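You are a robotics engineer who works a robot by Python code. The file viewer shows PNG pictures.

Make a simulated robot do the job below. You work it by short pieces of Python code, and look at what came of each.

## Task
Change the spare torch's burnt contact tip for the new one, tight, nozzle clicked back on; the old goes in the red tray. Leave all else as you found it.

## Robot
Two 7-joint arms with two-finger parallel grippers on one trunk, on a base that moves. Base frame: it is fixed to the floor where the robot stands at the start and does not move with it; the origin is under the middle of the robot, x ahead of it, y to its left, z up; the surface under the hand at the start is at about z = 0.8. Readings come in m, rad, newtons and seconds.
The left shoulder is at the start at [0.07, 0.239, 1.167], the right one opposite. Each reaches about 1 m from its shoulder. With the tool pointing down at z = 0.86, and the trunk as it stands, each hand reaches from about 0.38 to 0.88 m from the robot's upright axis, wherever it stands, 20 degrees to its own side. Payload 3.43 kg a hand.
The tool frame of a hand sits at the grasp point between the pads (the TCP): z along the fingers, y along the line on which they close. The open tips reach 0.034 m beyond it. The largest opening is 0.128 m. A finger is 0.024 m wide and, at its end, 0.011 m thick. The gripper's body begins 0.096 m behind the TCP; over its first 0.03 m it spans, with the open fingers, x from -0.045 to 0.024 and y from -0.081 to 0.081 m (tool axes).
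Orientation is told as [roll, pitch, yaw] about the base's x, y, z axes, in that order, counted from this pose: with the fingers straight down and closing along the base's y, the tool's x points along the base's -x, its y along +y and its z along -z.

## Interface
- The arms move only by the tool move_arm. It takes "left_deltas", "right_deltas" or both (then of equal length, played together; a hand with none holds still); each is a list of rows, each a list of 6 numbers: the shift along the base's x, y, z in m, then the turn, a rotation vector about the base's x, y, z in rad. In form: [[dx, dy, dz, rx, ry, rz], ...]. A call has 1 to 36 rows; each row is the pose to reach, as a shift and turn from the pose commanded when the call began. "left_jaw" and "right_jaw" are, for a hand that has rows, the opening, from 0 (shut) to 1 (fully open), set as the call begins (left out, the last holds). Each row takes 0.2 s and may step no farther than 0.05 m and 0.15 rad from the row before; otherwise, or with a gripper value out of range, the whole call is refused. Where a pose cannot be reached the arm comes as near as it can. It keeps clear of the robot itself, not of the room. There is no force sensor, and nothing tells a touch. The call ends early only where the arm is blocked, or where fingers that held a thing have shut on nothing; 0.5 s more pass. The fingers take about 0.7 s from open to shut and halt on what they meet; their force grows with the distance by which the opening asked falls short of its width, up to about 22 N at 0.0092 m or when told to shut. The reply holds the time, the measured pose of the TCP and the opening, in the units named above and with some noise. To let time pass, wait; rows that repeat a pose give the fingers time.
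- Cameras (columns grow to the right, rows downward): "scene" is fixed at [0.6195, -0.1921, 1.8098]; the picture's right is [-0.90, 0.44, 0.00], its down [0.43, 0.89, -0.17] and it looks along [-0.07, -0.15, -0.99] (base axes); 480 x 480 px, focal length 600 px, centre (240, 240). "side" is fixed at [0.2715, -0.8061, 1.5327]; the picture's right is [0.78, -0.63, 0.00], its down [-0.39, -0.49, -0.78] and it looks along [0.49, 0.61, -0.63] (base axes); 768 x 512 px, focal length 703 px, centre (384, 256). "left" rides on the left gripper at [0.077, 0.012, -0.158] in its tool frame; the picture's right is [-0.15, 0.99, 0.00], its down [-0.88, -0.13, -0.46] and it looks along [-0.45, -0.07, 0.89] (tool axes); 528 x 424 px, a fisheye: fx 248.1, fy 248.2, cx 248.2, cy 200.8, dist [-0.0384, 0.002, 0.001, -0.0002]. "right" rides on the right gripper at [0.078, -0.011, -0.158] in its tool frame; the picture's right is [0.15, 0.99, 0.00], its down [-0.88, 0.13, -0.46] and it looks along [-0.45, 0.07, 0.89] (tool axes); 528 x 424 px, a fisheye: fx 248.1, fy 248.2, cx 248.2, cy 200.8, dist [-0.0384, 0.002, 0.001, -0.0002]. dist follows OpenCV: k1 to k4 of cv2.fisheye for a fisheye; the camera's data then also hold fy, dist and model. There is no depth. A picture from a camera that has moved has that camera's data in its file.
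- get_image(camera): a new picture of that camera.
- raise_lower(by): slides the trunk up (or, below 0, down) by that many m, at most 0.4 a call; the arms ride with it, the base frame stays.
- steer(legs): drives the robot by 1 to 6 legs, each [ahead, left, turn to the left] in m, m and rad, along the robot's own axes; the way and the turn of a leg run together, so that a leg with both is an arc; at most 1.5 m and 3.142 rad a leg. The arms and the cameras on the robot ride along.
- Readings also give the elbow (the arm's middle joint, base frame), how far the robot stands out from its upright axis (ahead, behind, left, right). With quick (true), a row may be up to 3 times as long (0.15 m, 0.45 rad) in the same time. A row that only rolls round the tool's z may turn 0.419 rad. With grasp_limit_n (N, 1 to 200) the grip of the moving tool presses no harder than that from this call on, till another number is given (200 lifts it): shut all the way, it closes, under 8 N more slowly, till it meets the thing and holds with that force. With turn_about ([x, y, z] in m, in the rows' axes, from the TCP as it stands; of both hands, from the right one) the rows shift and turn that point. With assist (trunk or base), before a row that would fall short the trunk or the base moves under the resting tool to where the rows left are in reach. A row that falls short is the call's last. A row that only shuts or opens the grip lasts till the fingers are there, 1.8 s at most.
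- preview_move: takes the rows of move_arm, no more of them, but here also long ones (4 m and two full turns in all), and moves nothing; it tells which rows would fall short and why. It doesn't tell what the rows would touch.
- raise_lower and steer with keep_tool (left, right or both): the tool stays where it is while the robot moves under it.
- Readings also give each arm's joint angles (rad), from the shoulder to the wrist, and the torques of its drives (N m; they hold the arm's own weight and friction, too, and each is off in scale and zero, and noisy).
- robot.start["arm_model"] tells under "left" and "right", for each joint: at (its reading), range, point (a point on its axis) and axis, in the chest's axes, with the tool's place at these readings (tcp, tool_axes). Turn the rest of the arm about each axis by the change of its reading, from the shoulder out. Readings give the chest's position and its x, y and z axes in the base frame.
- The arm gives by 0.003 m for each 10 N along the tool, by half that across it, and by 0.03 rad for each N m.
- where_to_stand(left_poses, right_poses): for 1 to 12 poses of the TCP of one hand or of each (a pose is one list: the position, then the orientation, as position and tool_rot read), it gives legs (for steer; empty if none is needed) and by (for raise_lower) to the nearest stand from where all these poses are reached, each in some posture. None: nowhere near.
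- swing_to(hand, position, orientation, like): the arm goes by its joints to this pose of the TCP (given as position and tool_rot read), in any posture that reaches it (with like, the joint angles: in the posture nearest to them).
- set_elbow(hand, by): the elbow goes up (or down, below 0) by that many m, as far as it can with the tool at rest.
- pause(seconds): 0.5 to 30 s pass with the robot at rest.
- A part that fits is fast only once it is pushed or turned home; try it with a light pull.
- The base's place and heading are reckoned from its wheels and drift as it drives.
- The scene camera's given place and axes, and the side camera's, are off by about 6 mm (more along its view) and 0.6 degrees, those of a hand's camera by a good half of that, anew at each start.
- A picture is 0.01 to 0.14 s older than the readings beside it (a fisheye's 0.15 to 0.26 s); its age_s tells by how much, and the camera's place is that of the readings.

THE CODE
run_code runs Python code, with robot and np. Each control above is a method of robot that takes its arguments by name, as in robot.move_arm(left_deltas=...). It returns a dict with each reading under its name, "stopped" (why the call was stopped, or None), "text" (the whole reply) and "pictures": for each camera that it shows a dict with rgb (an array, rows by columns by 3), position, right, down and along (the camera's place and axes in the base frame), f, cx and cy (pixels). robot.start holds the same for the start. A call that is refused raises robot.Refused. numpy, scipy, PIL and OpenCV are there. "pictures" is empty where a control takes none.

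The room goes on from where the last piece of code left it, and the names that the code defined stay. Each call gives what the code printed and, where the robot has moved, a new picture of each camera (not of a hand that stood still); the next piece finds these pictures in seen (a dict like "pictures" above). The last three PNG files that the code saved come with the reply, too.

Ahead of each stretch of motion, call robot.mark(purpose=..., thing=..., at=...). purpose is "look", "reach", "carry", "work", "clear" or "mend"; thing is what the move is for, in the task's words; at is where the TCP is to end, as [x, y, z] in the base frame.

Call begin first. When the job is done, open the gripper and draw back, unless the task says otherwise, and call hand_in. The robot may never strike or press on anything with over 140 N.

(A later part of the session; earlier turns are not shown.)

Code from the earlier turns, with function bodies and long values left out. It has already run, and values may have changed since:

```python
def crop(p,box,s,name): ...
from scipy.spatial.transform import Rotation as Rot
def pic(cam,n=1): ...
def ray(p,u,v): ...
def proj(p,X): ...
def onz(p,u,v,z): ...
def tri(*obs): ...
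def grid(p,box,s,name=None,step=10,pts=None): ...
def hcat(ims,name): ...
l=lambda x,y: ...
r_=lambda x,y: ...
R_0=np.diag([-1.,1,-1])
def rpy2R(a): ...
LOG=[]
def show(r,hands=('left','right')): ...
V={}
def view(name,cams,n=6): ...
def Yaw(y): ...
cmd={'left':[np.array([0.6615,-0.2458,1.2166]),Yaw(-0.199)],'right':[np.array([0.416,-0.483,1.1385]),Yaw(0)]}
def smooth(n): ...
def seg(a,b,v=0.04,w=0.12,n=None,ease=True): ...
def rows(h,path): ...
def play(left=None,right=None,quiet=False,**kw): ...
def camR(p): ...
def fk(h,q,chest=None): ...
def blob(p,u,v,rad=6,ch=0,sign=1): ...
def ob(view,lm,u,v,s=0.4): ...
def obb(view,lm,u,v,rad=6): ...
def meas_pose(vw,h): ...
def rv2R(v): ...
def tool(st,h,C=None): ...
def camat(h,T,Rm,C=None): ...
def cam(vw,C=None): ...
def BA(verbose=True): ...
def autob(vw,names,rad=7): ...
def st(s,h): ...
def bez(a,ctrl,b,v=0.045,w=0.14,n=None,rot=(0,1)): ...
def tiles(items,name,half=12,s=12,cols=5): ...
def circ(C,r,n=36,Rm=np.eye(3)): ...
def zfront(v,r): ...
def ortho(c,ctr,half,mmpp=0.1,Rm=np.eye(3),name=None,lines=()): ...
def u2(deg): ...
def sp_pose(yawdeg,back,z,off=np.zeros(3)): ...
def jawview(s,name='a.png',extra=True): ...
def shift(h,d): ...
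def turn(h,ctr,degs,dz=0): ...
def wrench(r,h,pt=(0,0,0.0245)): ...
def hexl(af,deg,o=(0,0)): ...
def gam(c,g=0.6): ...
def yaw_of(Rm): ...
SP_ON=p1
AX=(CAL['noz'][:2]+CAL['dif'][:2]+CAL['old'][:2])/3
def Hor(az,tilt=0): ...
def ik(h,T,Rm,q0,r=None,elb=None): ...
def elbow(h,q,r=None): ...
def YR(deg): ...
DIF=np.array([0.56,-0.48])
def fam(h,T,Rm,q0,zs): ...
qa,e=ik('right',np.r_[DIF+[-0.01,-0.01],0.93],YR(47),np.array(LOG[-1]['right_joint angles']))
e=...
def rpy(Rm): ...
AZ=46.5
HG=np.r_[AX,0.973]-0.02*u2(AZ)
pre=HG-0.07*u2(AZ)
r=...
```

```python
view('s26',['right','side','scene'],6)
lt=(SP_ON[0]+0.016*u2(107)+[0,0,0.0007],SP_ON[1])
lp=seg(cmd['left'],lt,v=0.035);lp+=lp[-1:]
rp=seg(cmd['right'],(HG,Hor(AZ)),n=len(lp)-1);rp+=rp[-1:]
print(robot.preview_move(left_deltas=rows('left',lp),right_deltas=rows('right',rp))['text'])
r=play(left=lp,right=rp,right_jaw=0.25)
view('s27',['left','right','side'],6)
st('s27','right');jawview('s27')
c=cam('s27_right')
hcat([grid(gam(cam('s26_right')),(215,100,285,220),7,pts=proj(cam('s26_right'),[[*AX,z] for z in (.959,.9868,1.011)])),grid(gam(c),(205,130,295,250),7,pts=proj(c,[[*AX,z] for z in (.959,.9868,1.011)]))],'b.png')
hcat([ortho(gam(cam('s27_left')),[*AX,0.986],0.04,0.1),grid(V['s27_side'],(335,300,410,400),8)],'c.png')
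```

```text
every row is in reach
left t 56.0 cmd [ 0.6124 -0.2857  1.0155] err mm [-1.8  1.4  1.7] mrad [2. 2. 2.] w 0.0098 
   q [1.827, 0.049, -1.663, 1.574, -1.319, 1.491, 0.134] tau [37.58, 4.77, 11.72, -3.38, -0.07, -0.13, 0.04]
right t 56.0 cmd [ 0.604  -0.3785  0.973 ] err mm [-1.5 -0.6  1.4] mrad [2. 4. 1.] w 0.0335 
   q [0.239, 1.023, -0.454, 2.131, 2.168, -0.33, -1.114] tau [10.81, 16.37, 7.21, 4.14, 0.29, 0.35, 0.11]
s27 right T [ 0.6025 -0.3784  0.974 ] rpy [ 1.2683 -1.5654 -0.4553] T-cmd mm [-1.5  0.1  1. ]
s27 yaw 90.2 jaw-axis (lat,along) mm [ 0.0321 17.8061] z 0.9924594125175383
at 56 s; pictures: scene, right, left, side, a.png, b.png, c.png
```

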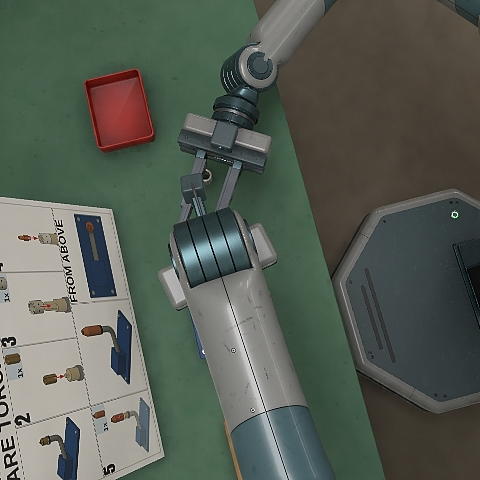

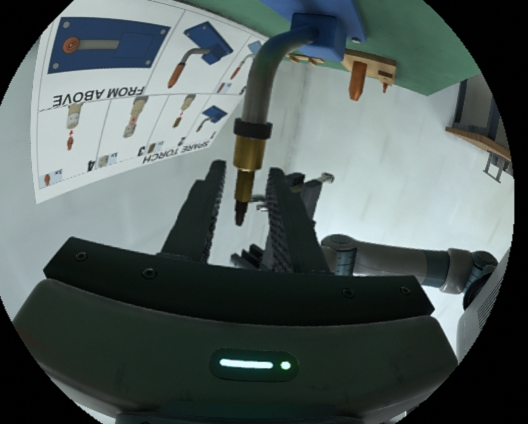

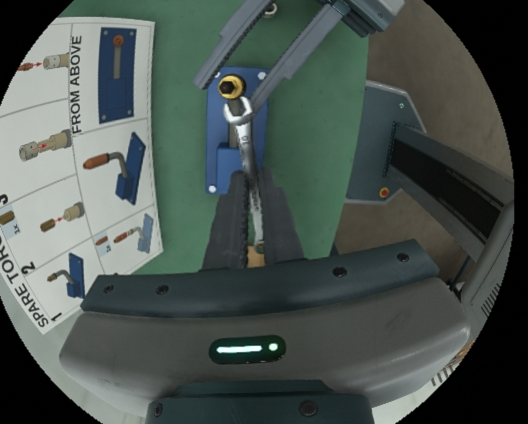

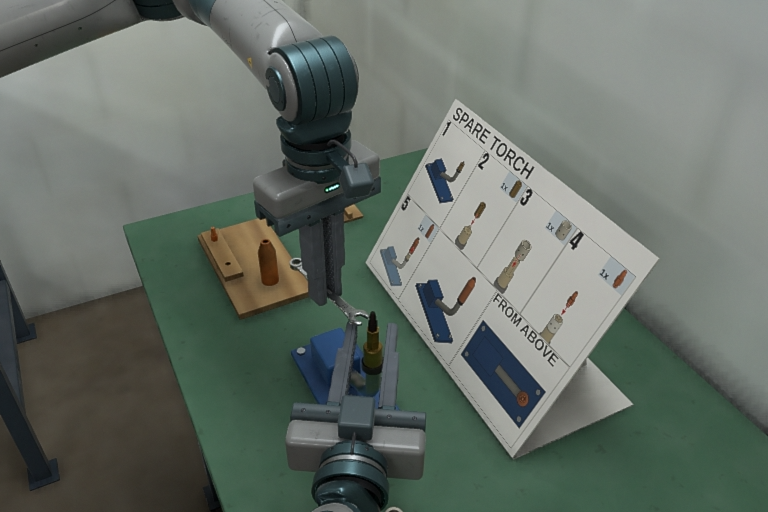

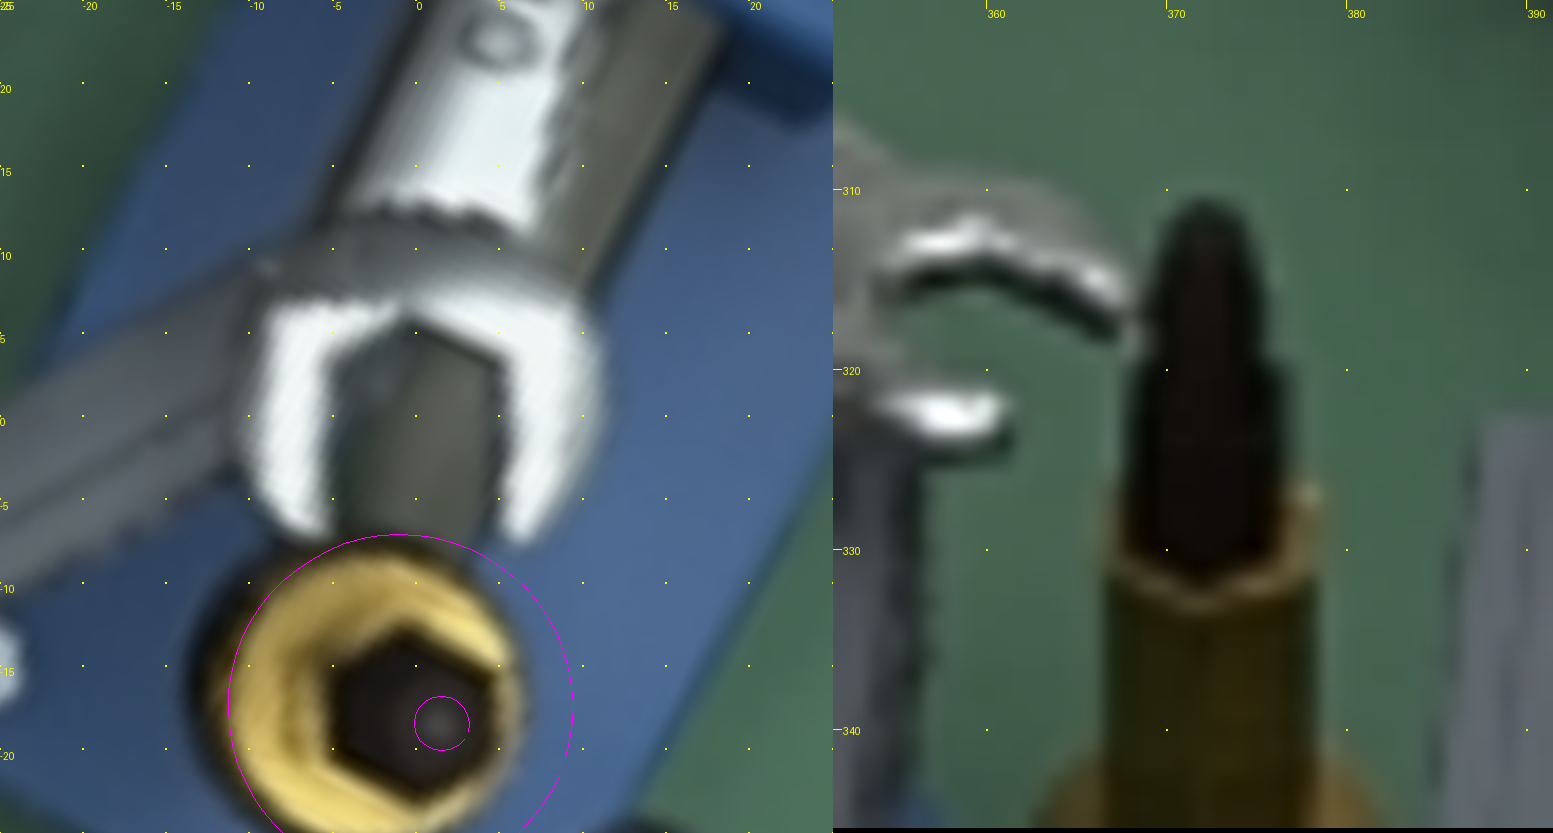

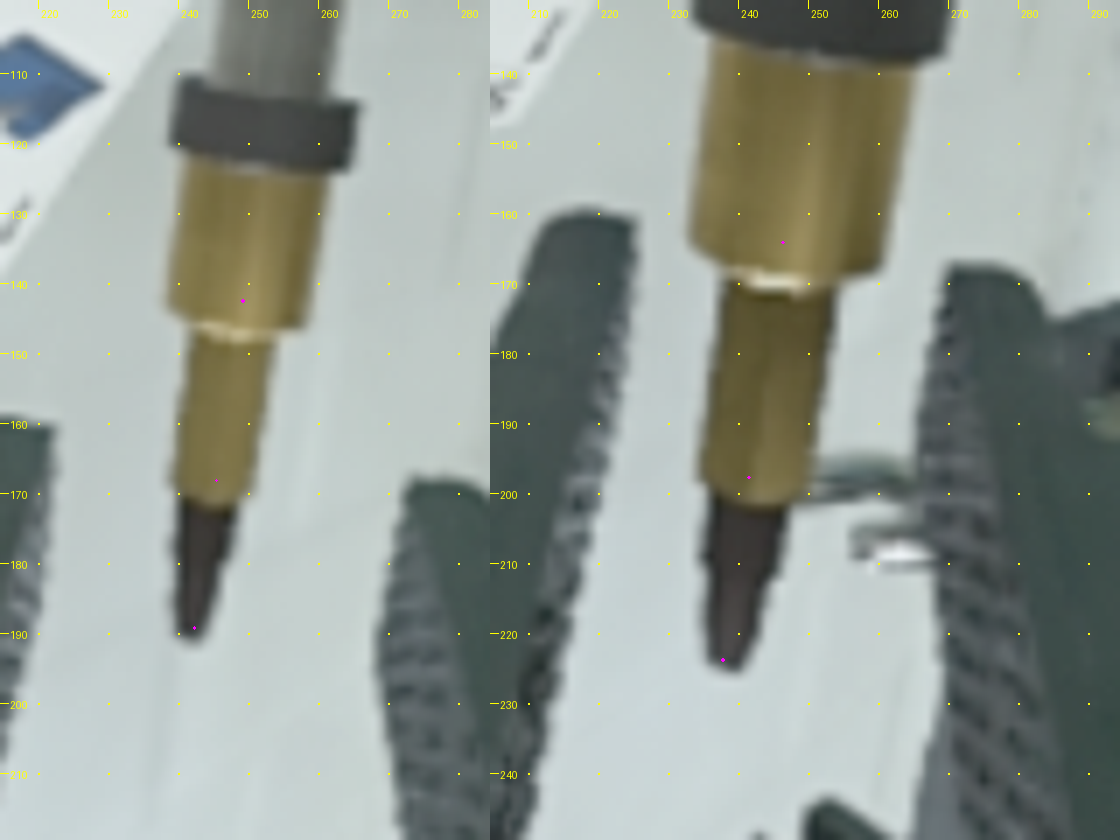

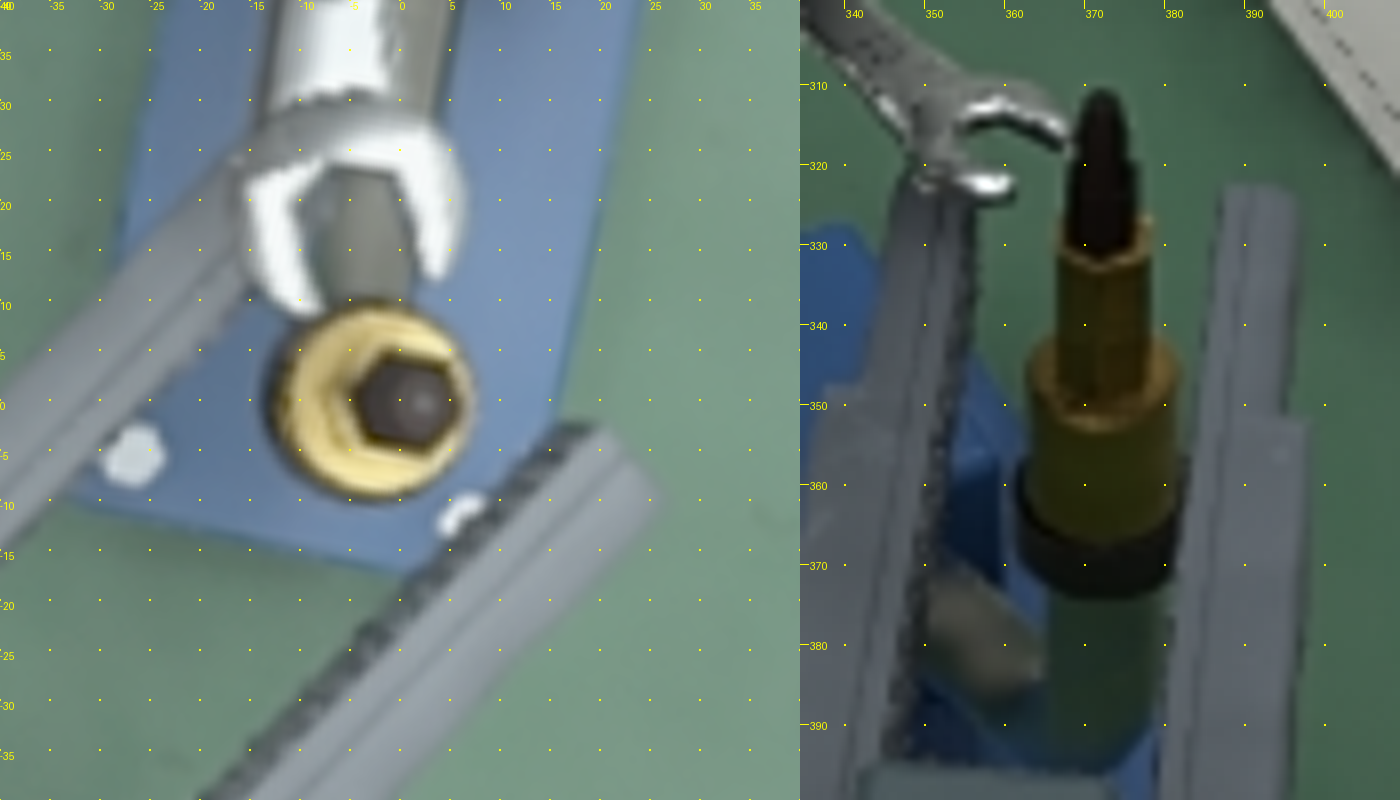

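```python
cl=cam('s27_left');q=proj(cl,np.r_[AX,0.986]+[0.0203,-0.002,0]);print(tri((cl,*q),(cam('s27_side'),387.3,322.3)))
r=play(right=[shift('right',[0.0008,-0.0005,-0.0008])],right_jaw=0,grasp_limit_n=200)
robot.mark(purpose='work',thing='burnt contact tip',at=SP_ON[0].tolist())
view('s28',['left','right','side'],4)
hcat([ortho(gam(cam('s28_left')),[*AX,0.986],0.025,0.07),grid(V['s28_side'],(345,300,400,380),8),grid(gam(V['s28_right']),(215,140,280,240),7)],'c.png')
jawview('s28')
```

```text
(array([ 0.6381, -0.3659,  0.985 ]), [0.0002, 0.0002])
right t 56.7 cmd [ 0.6048 -0.379   0.9722] err mm [ 0.3 -0.1  1.6] mrad [ 2. -3.  4.] w 0.0124 
   q [0.236, 1.014, -0.44, 2.121, 2.175, -0.346, -1.129] tau [9.45, 16.35, 6.2, 3.16, -0.04, 0.12, -0.05]
s28 yaw 90.2 jaw-axis (lat,along) mm [-0.2632 17.691 ] z 0.9925588404344774
at 57 s; pictures: scene, right, side, c.png, a.png
```

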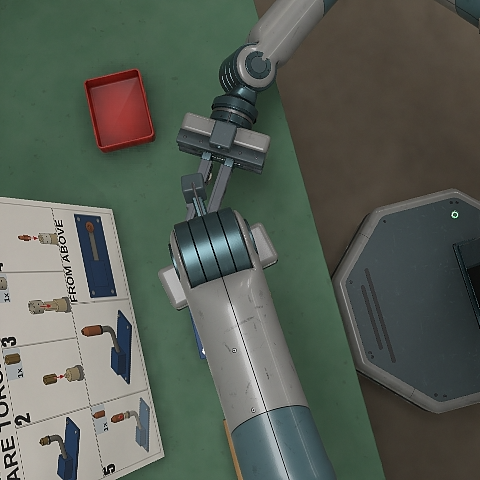

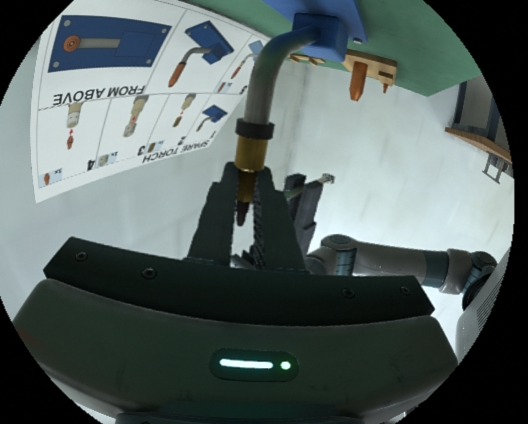

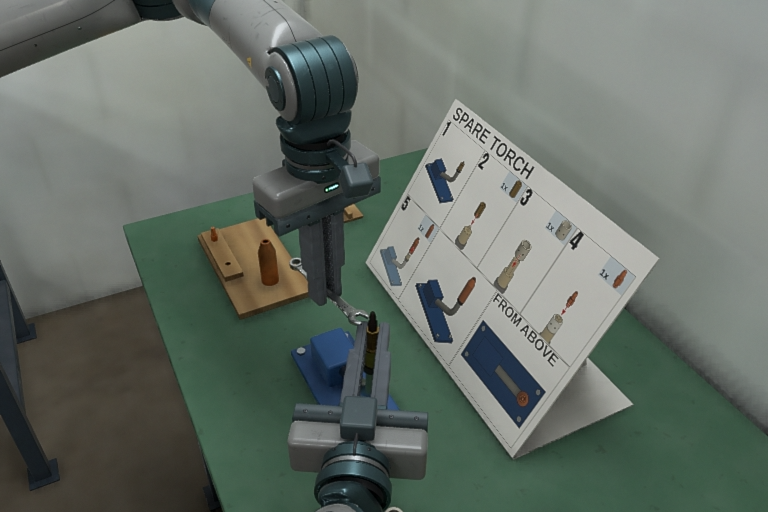

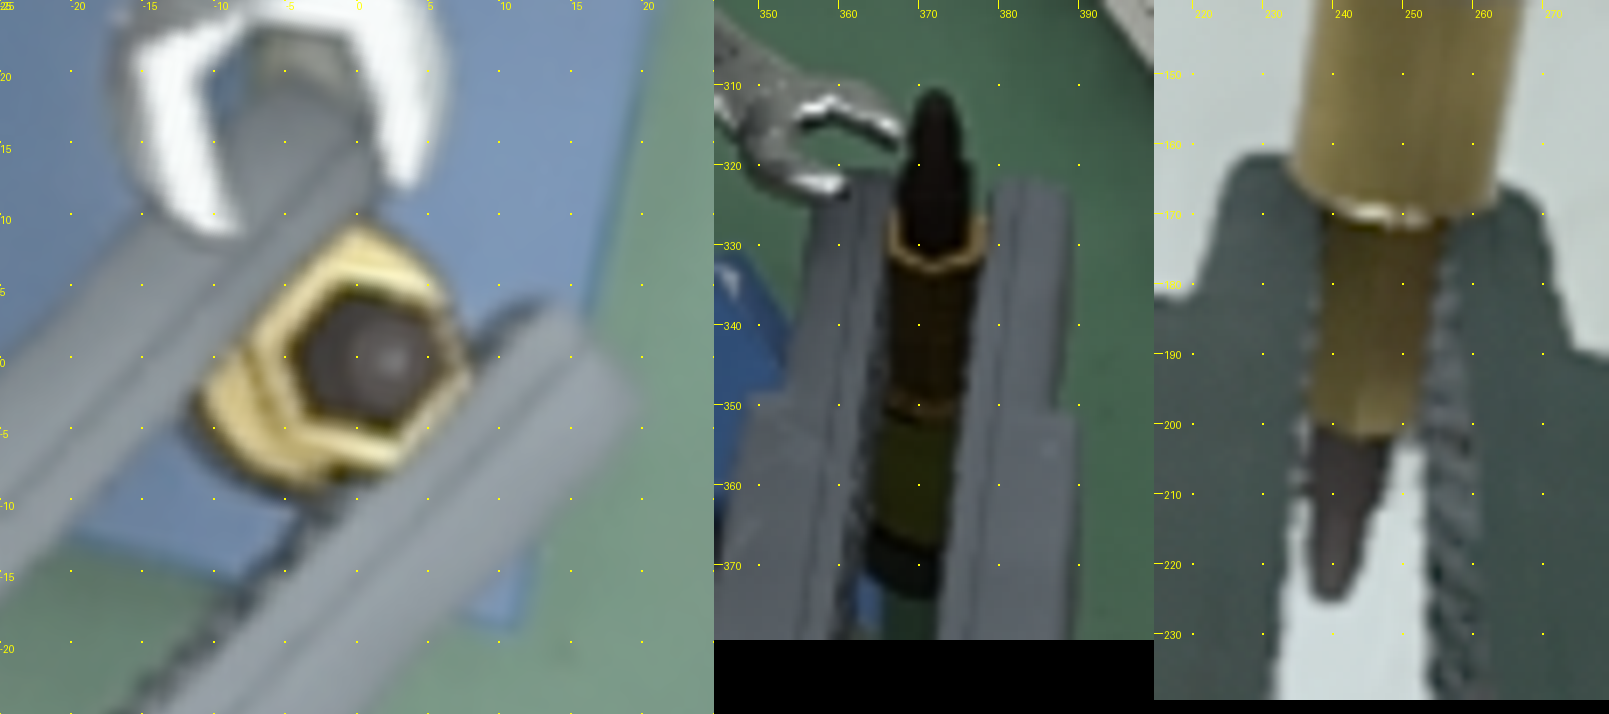

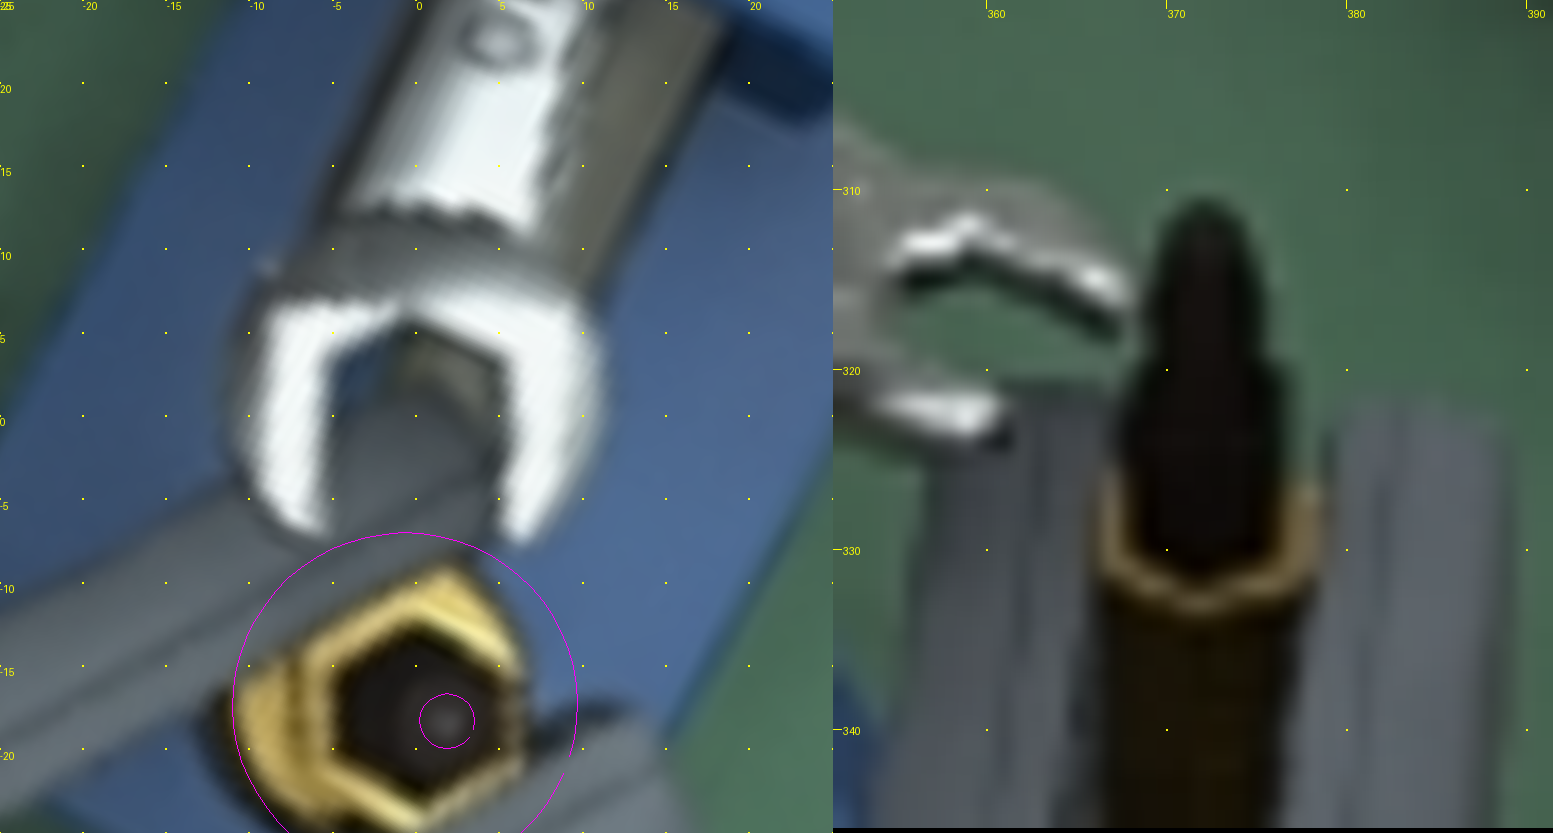

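```python
d=-0.0168*u2(107)+0.0001*u2(17)
r=play(left=[shift('left',d*f) for f in (0.25,0.45,0.65,0.88,1)]);print(wrench(r,'left'))
view('s29',['left','side'],4); jawview('s29')
```

```text
left t 58.2 cmd [ 0.6174 -0.3017  1.0155] err mm [-1.2 -0.5  1.6] mrad [ 5.  4. -3.] w 0.0098 
   q [1.82, 0.009, -1.662, 1.504, -1.318, 1.501, 0.103] tau [38.14, 4.69, 10.89, -4.81, -0.46, -0.32, 0.13]
(array([ 1.5924, -1.3325,  0.0763]), np.float64(-0.020013173369721332))
s29 yaw 90.0 jaw-axis (lat,along) mm [ 0.1025 -0.6066] z 0.9921294344910842
at 58 s; pictures: scene, right, left, side, a.png
```

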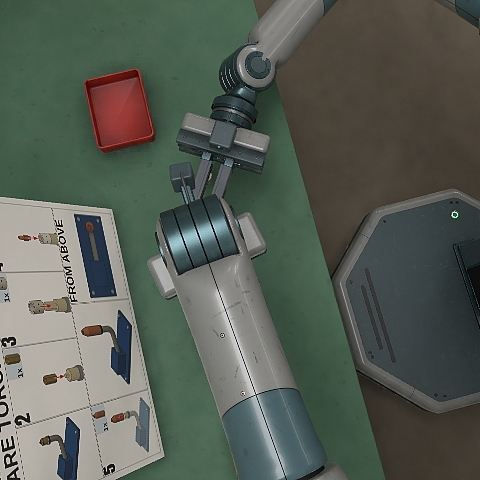

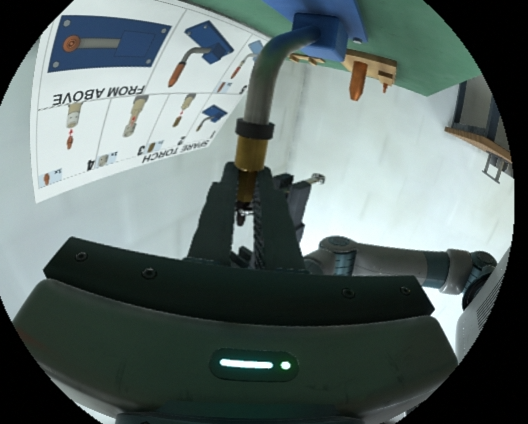

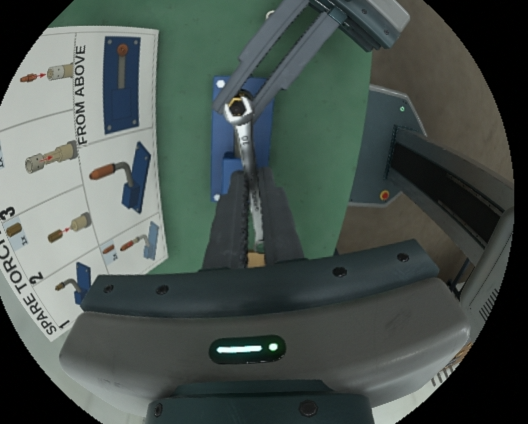

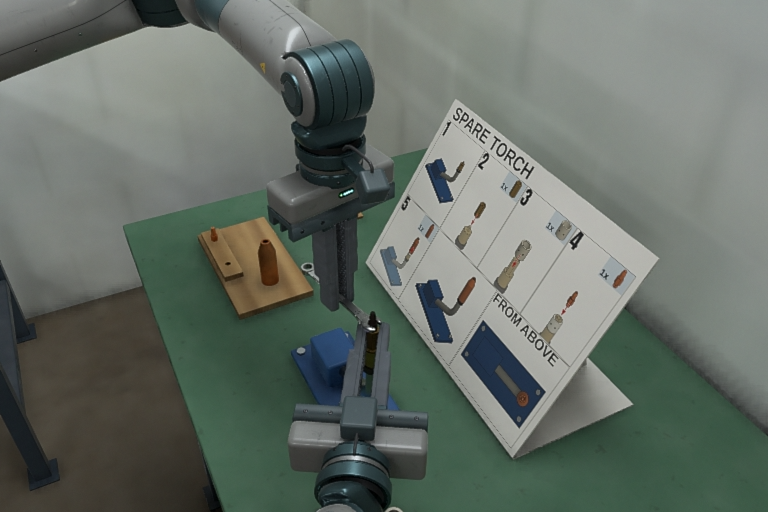

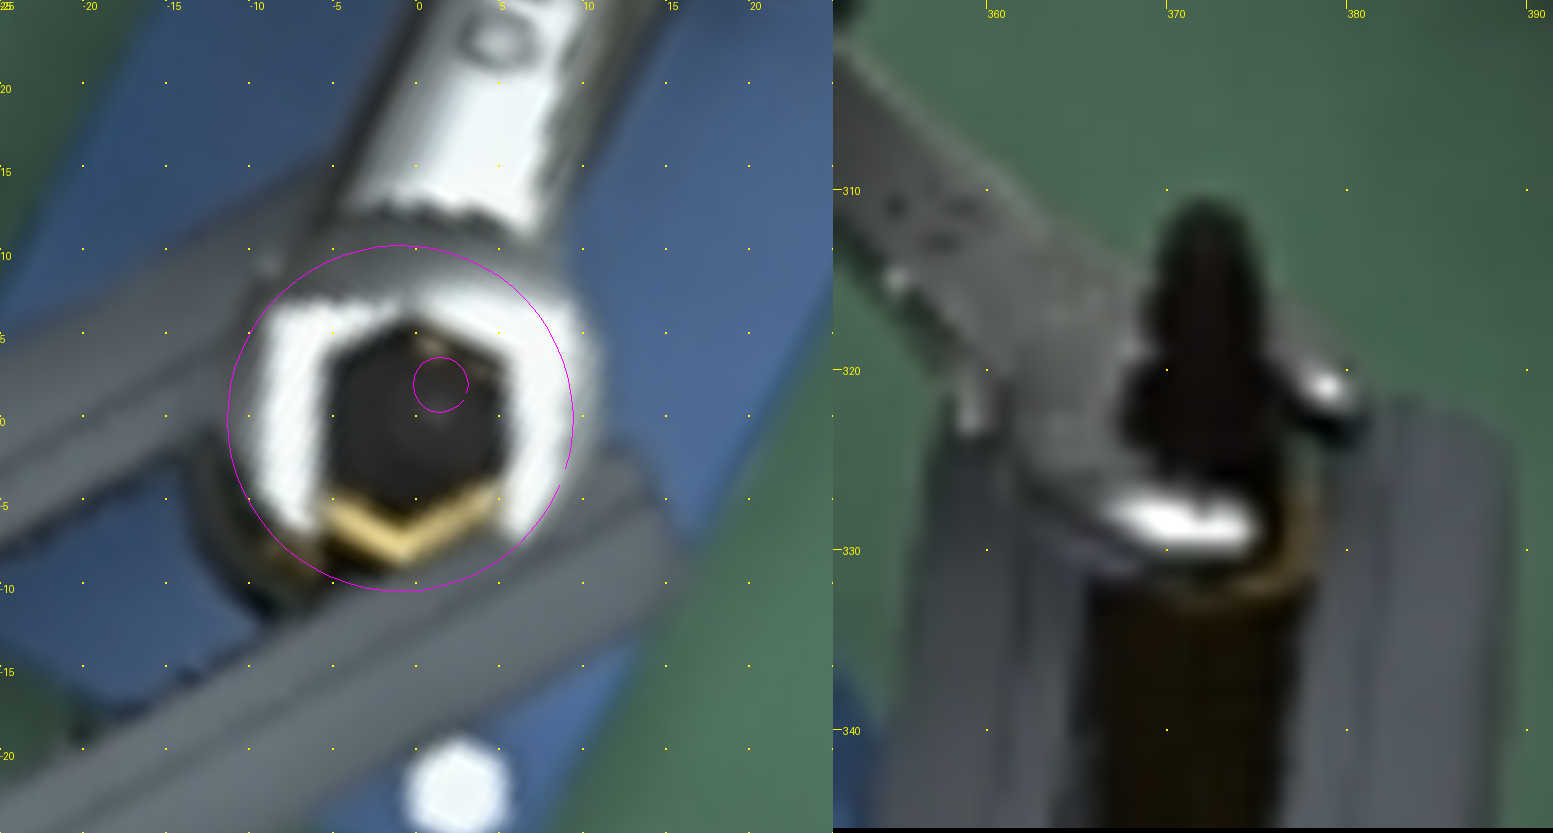

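```python
PIV=AX+[0.0006,0.0]
robot.mark(purpose='work',thing='burnt contact tip',at=turn('left',PIV,[45])[0][0].tolist())
r=play(left=turn('left',PIV,[3,6,9,12]));print(wrench(r,'left'),r['right_gripper_width'],r['right_joint torques'])
view('s30',['left','side','right'],5); jawview('s30')
hcat([grid(gam(V[s+'_right']),(215,150,280,240),9) for s in ['s28','s30']],'c.png')
```

```text
left t 59.5 cmd [ 0.6045 -0.3033  1.0155] err mm [-0.7  1.3  2.1] mrad [  1.  -2. -11.] w 0.0099 
   q [1.838, 0.003, -1.674, 1.538, -1.309, 1.48, 0.339] tau [37.77, 5.13, 11.48, -3.12, -0.03, -0.72, 0.47]
(array([-0.1828, -2.7154,  0.4163]), np.float64(0.46555957818182037)) 0.0125 [9.18, 16.68, 6.23, 3.83, -0.02, 0.28, 0.05]
s30 yaw 101.6 jaw-axis (lat,along) mm [ 0.5729 -0.048 ] z 0.9928393225491726
at 60 s; pictures: scene, right, left, side, a.png, c.png
```

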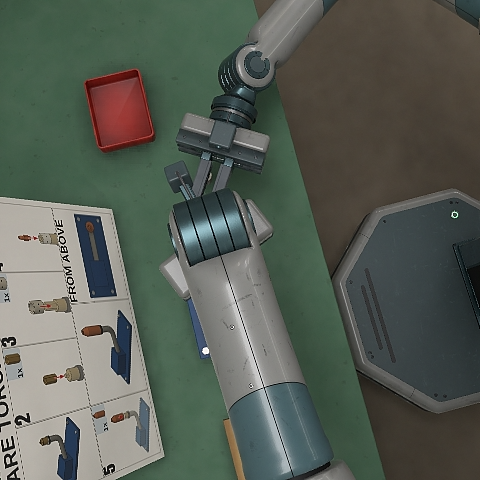

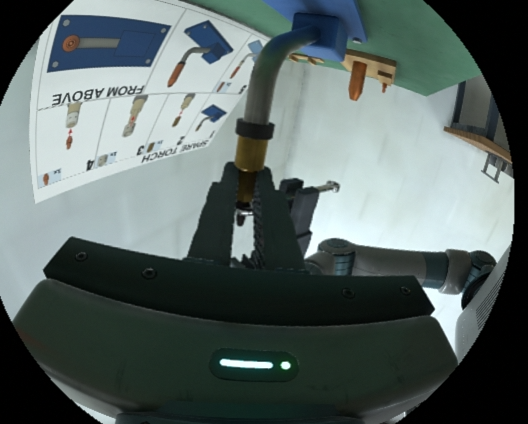

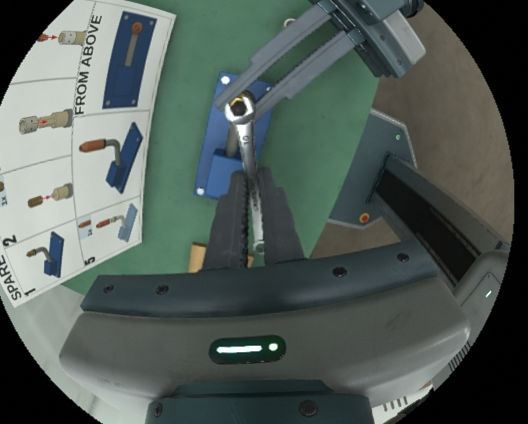

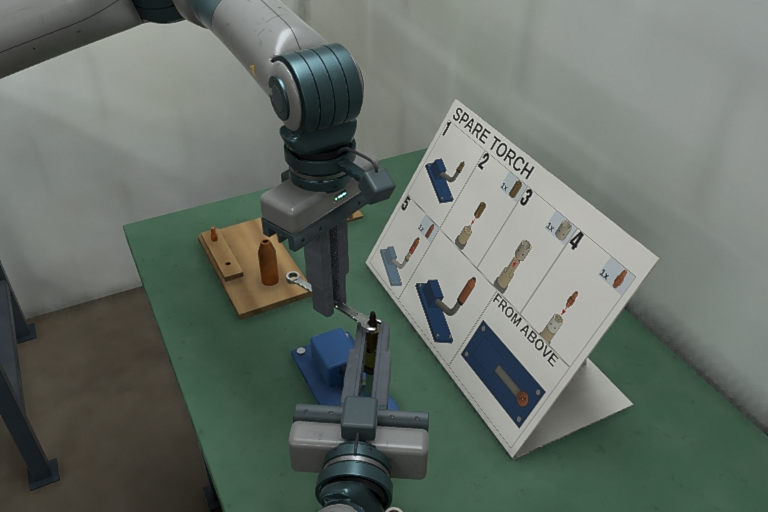

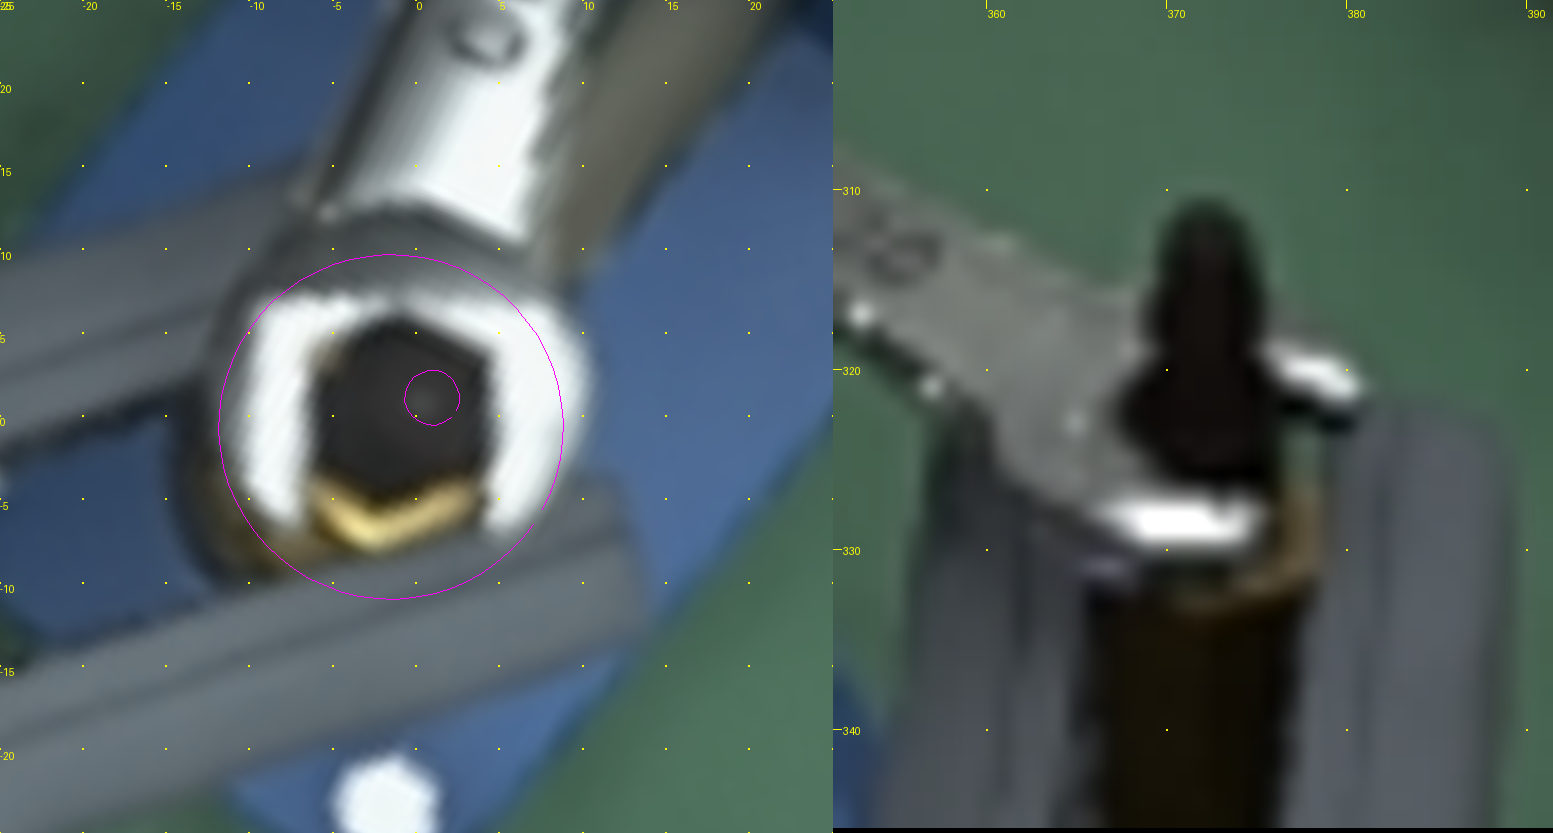

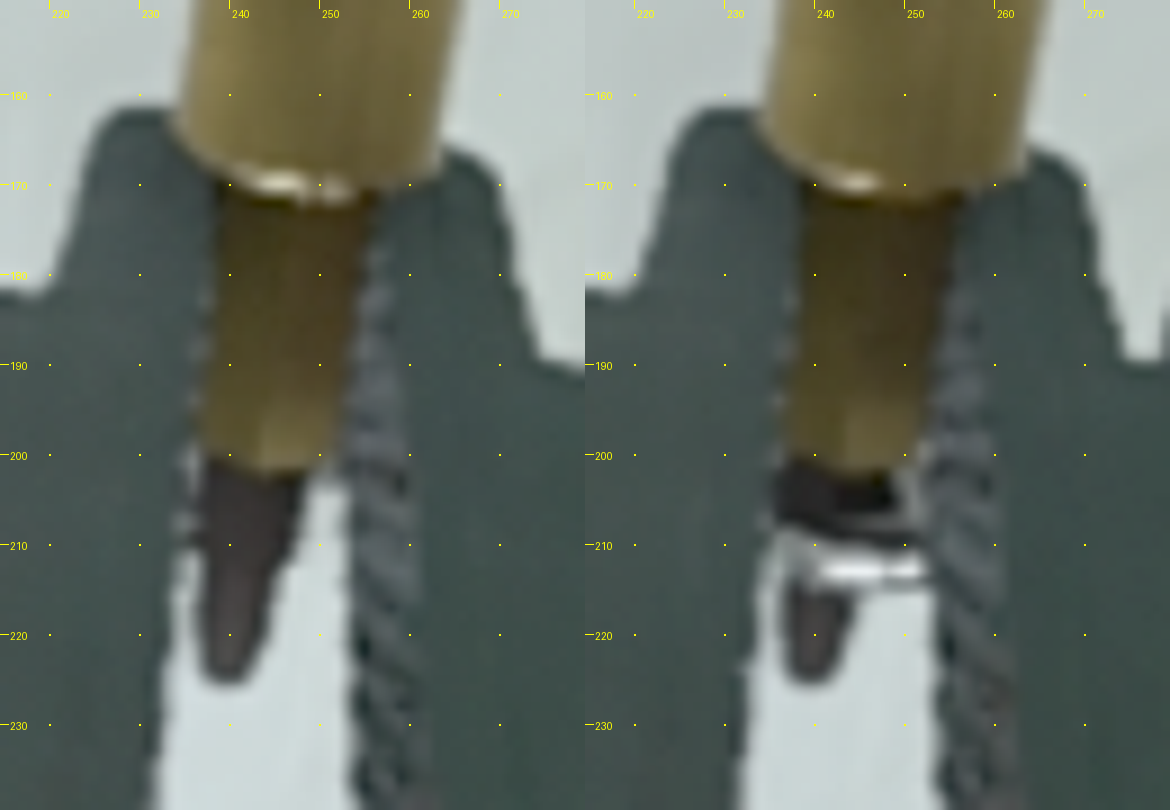

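```python
r=play(left=[(p+[-0.0004,0,-0.0004],Q) for p,Q in turn('left',PIV,[3,6,9,12])]);print(wrench(r,'left'),r['right_gripper_width'],r['right_joint torques'])
view('s31',['left','side','right'],5); jawview('s31')
hcat([grid(gam(V[s+'_right']),(215,150,280,240),9) for s in ['s28','s31']],'c.png')
```

```text
left t 60.8 cmd [ 0.5918 -0.3075  1.0151] err mm [-0.6  0.6  2.9] mrad [-0. -2. -9.] w 0.0099 
   q [1.866, -0.009, -1.7, 1.564, -1.285, 1.443, 0.578] tau [36.78, 5.64, 11.22, -3.89, 0.34, -0.28, 0.19]
(array([-1.4699, -0.7879,  0.1361]), np.float64(0.24095903321068352)) 0.0125 [9.22, 16.35, 5.98, 3.71, -0.13, 0.25, 0.1]
s31 yaw 113.8 jaw-axis (lat,along) mm [0.5288 0.0814] z 0.9936161944528825
at 61 s; pictures: scene, left, side, a.png, c.png
```

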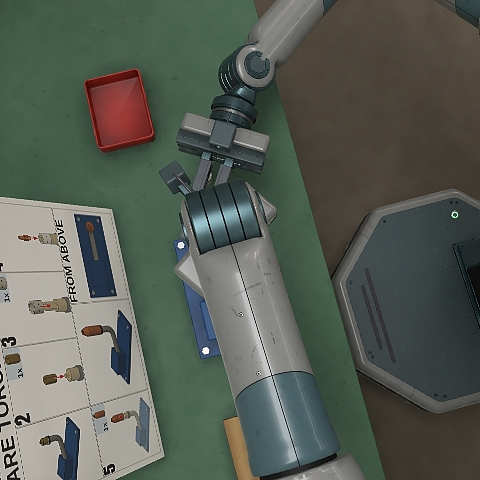

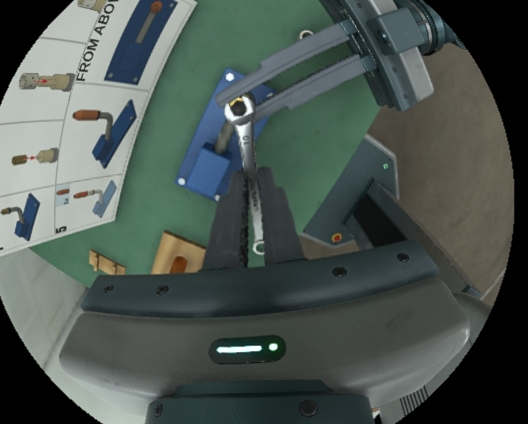

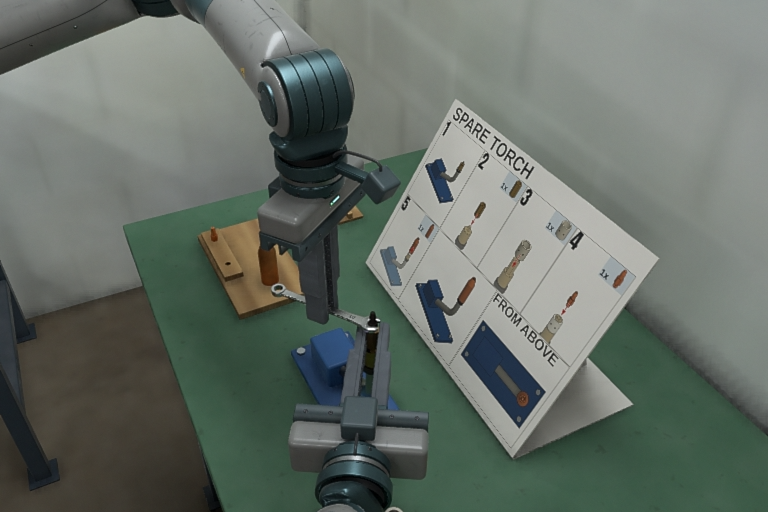

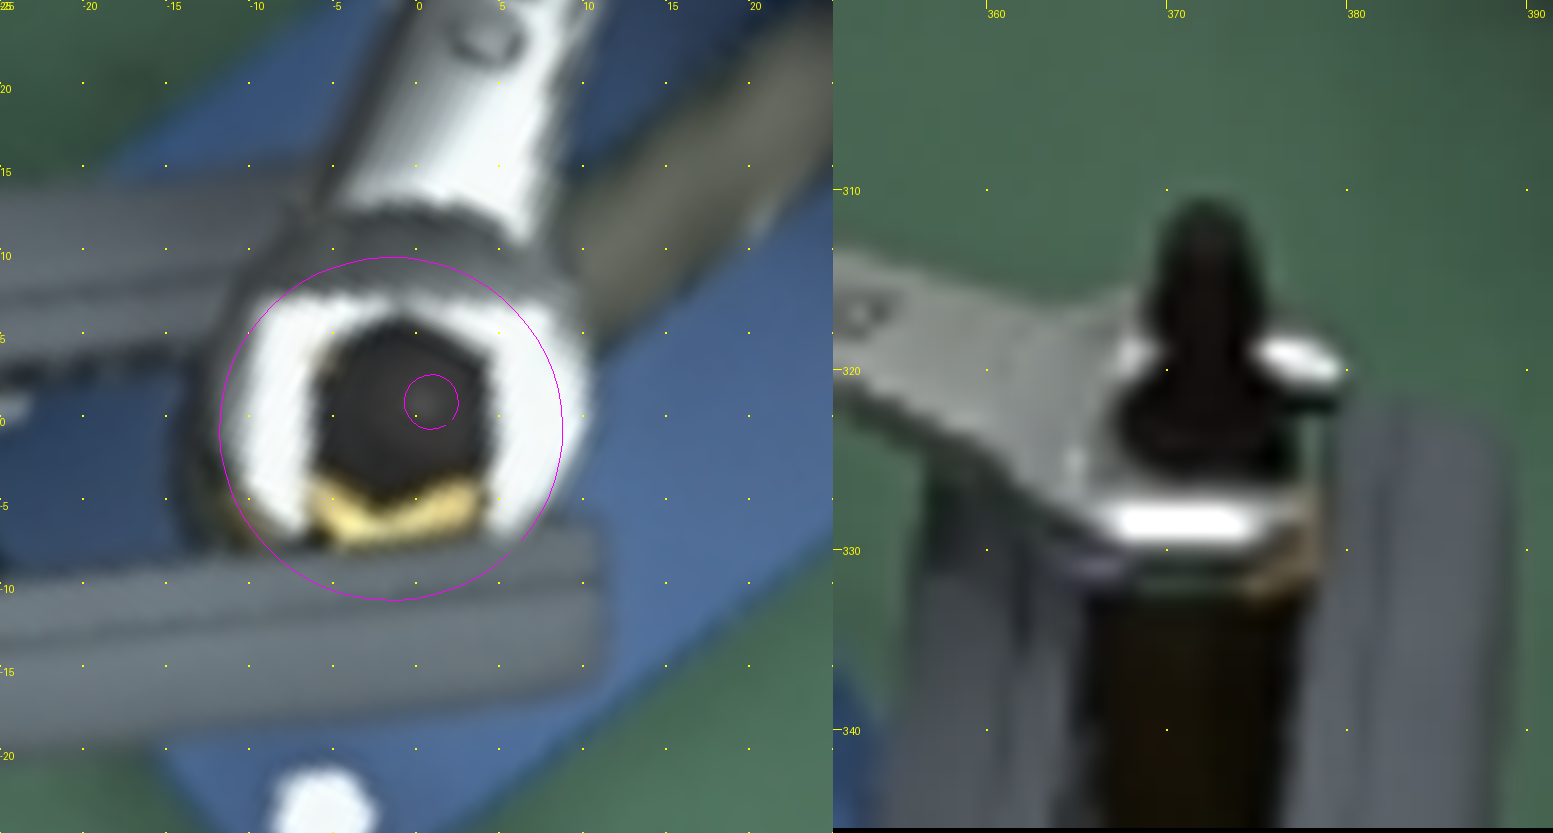

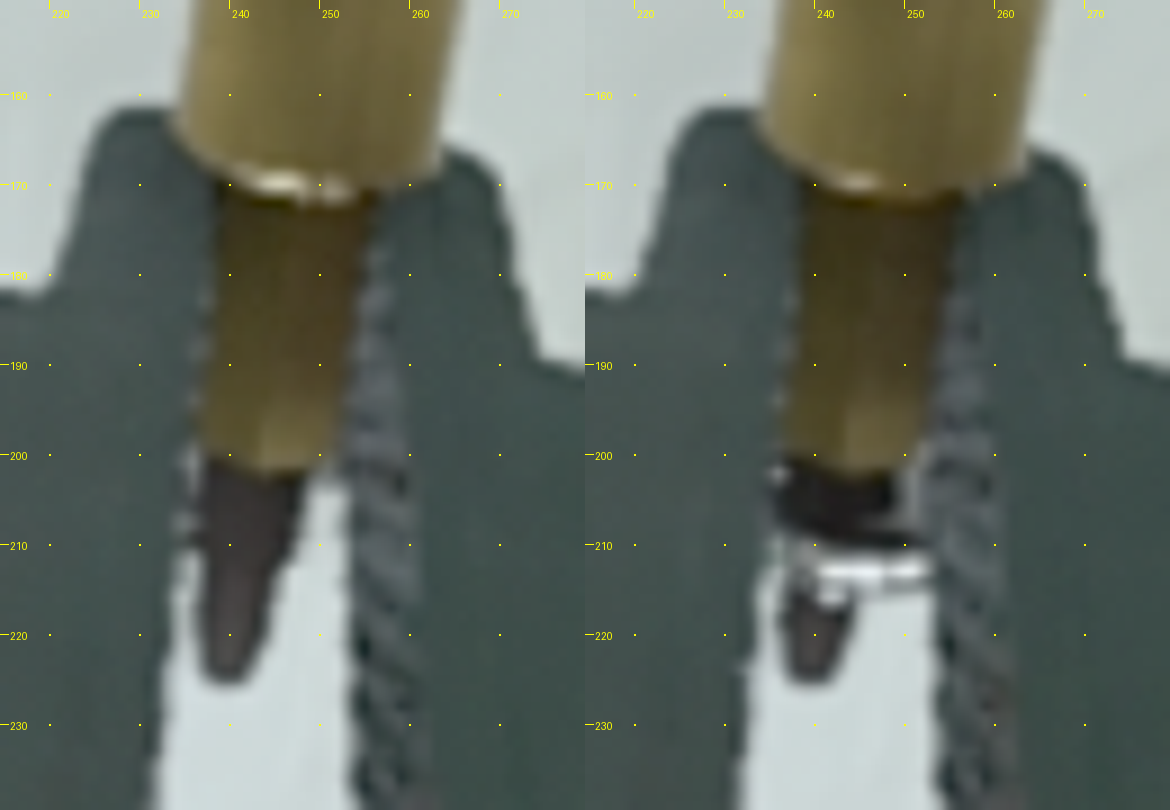

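```python
lp=[(p+[0,0,-0.0005],Q) for p,Q in turn('left',PIV+[-0.0002,0],[5,12,19,26,33,38])]
print(robot.preview_move(left_deltas=rows('left',lp))['text'])
r=play(left=lp);print(wrench(r,'left'),r['right_gripper_width'],r['right_joint torques'])
view('s32',['left','side','right'],5); jawview('s32')
# preview the right hand's way from level to upright
pre=(HG-0.045*u2(AZ)+[0,0,0.01],Hor(AZ))
tg=(np.r_[AX,1.024],YR(-75))
p=seg(cmd['right'],pre)+bez(pre,[pre[0]+[0,0,0.1],[*AX,1.12]],(np.r_[AX,1.06],YR(45)))
print(len(p),robot.preview_move(right_deltas=rows('right',p))['text'])
print('down');fam('right',np.r_[AX,1.024],YR(45),[1.39,.62,-1.05,1.89,1.55,-2.0,.21],[1.15,1.2,1.25,1.3,1.35])
print('new');fam('right',np.array([.643,.097,.86]),YR(45),[1.39,.0,-1.05,1.4,1.55,-2.0,.21],[1.05,1.1,1.15,1.2,1.25])
```

```text
every row is in reach
left t 62.6 cmd [ 0.5626 -0.3357  1.0146] err mm [-0.7  0.2  1.3] mrad [-10.  -4.  -3.] w 0.0099 
   q [1.915, -0.087, -1.745, 1.552, -1.23, 1.374, 1.286] tau [33.69, 8.91, 8.8, -4.52, -0.09, 0.67, 0.31]
(array([0.9894, 2.4753, 0.2563]), np.float64(0.08978192164175497)) 0.0125 [8.34, 15.71, 6.41, 2.61, -0.07, 0.19, 0.05]
s32 yaw 152.0 jaw-axis (lat,along) mm [0.0514 0.2891] z 0.9922252283062579
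18 right hand would fall short: row 13, 14, 15, 16, 17, 18 (row 13: the arm would meet the other arm; short by 0.007 m and 0.07 rad; the last pose is in reach with the trunk moved by -0.2 m; with assist the robot looks for a place from which the rows are in reach)
down
   [ 1.49  0.64 -1.2   1.88  1.6  -1.9   0.24] 0.0 [ 0.425 -0.62   1.15 ]
   [ 1.65  0.68 -1.43  1.88  1.69 -1.74  0.23] 0.0 [ 0.415 -0.628  1.2  ]
   [ 1.82  0.68 -1.66  1.88  1.77 -1.58  0.21] 0.0 [ 0.406 -0.628  1.25 ]
   [ 1.98  0.66 -1.89  1.88  1.86 -1.42  0.17] 0.0 [ 0.397 -0.618  1.3  ]
   [ 2.13  0.6  -2.11  1.88  1.96 -1.26  0.11] 0.0 [ 0.39  -0.597  1.35 ]
new
   [ 1.25 -0.37 -1.36  1.18  1.16 -1.75  0.49] 0.0 [ 0.516 -0.213  1.05 ]
   [ 1.4  -0.35 -1.56  1.18  1.39 -1.58  0.54] 0.0 [ 0.53  -0.222  1.1  ]
   [ 1.54 -0.36 -1.75  1.18  1.61 -1.41  0.55] 0.0 [ 0.534 -0.219  1.15 ]
   [ 1.69 -0.4  -1.95  1.18  1.84 -1.23  0.53] 0.0 [ 0.53  -0.204  1.2  ]
   [ 1.71 -0.4  -1.97  1.19  1.87 -1.2   0.52] 0.17 [ 0.529 -0.204  1.207]
at 63 s; pictures: scene, right, left, side, a.png
```

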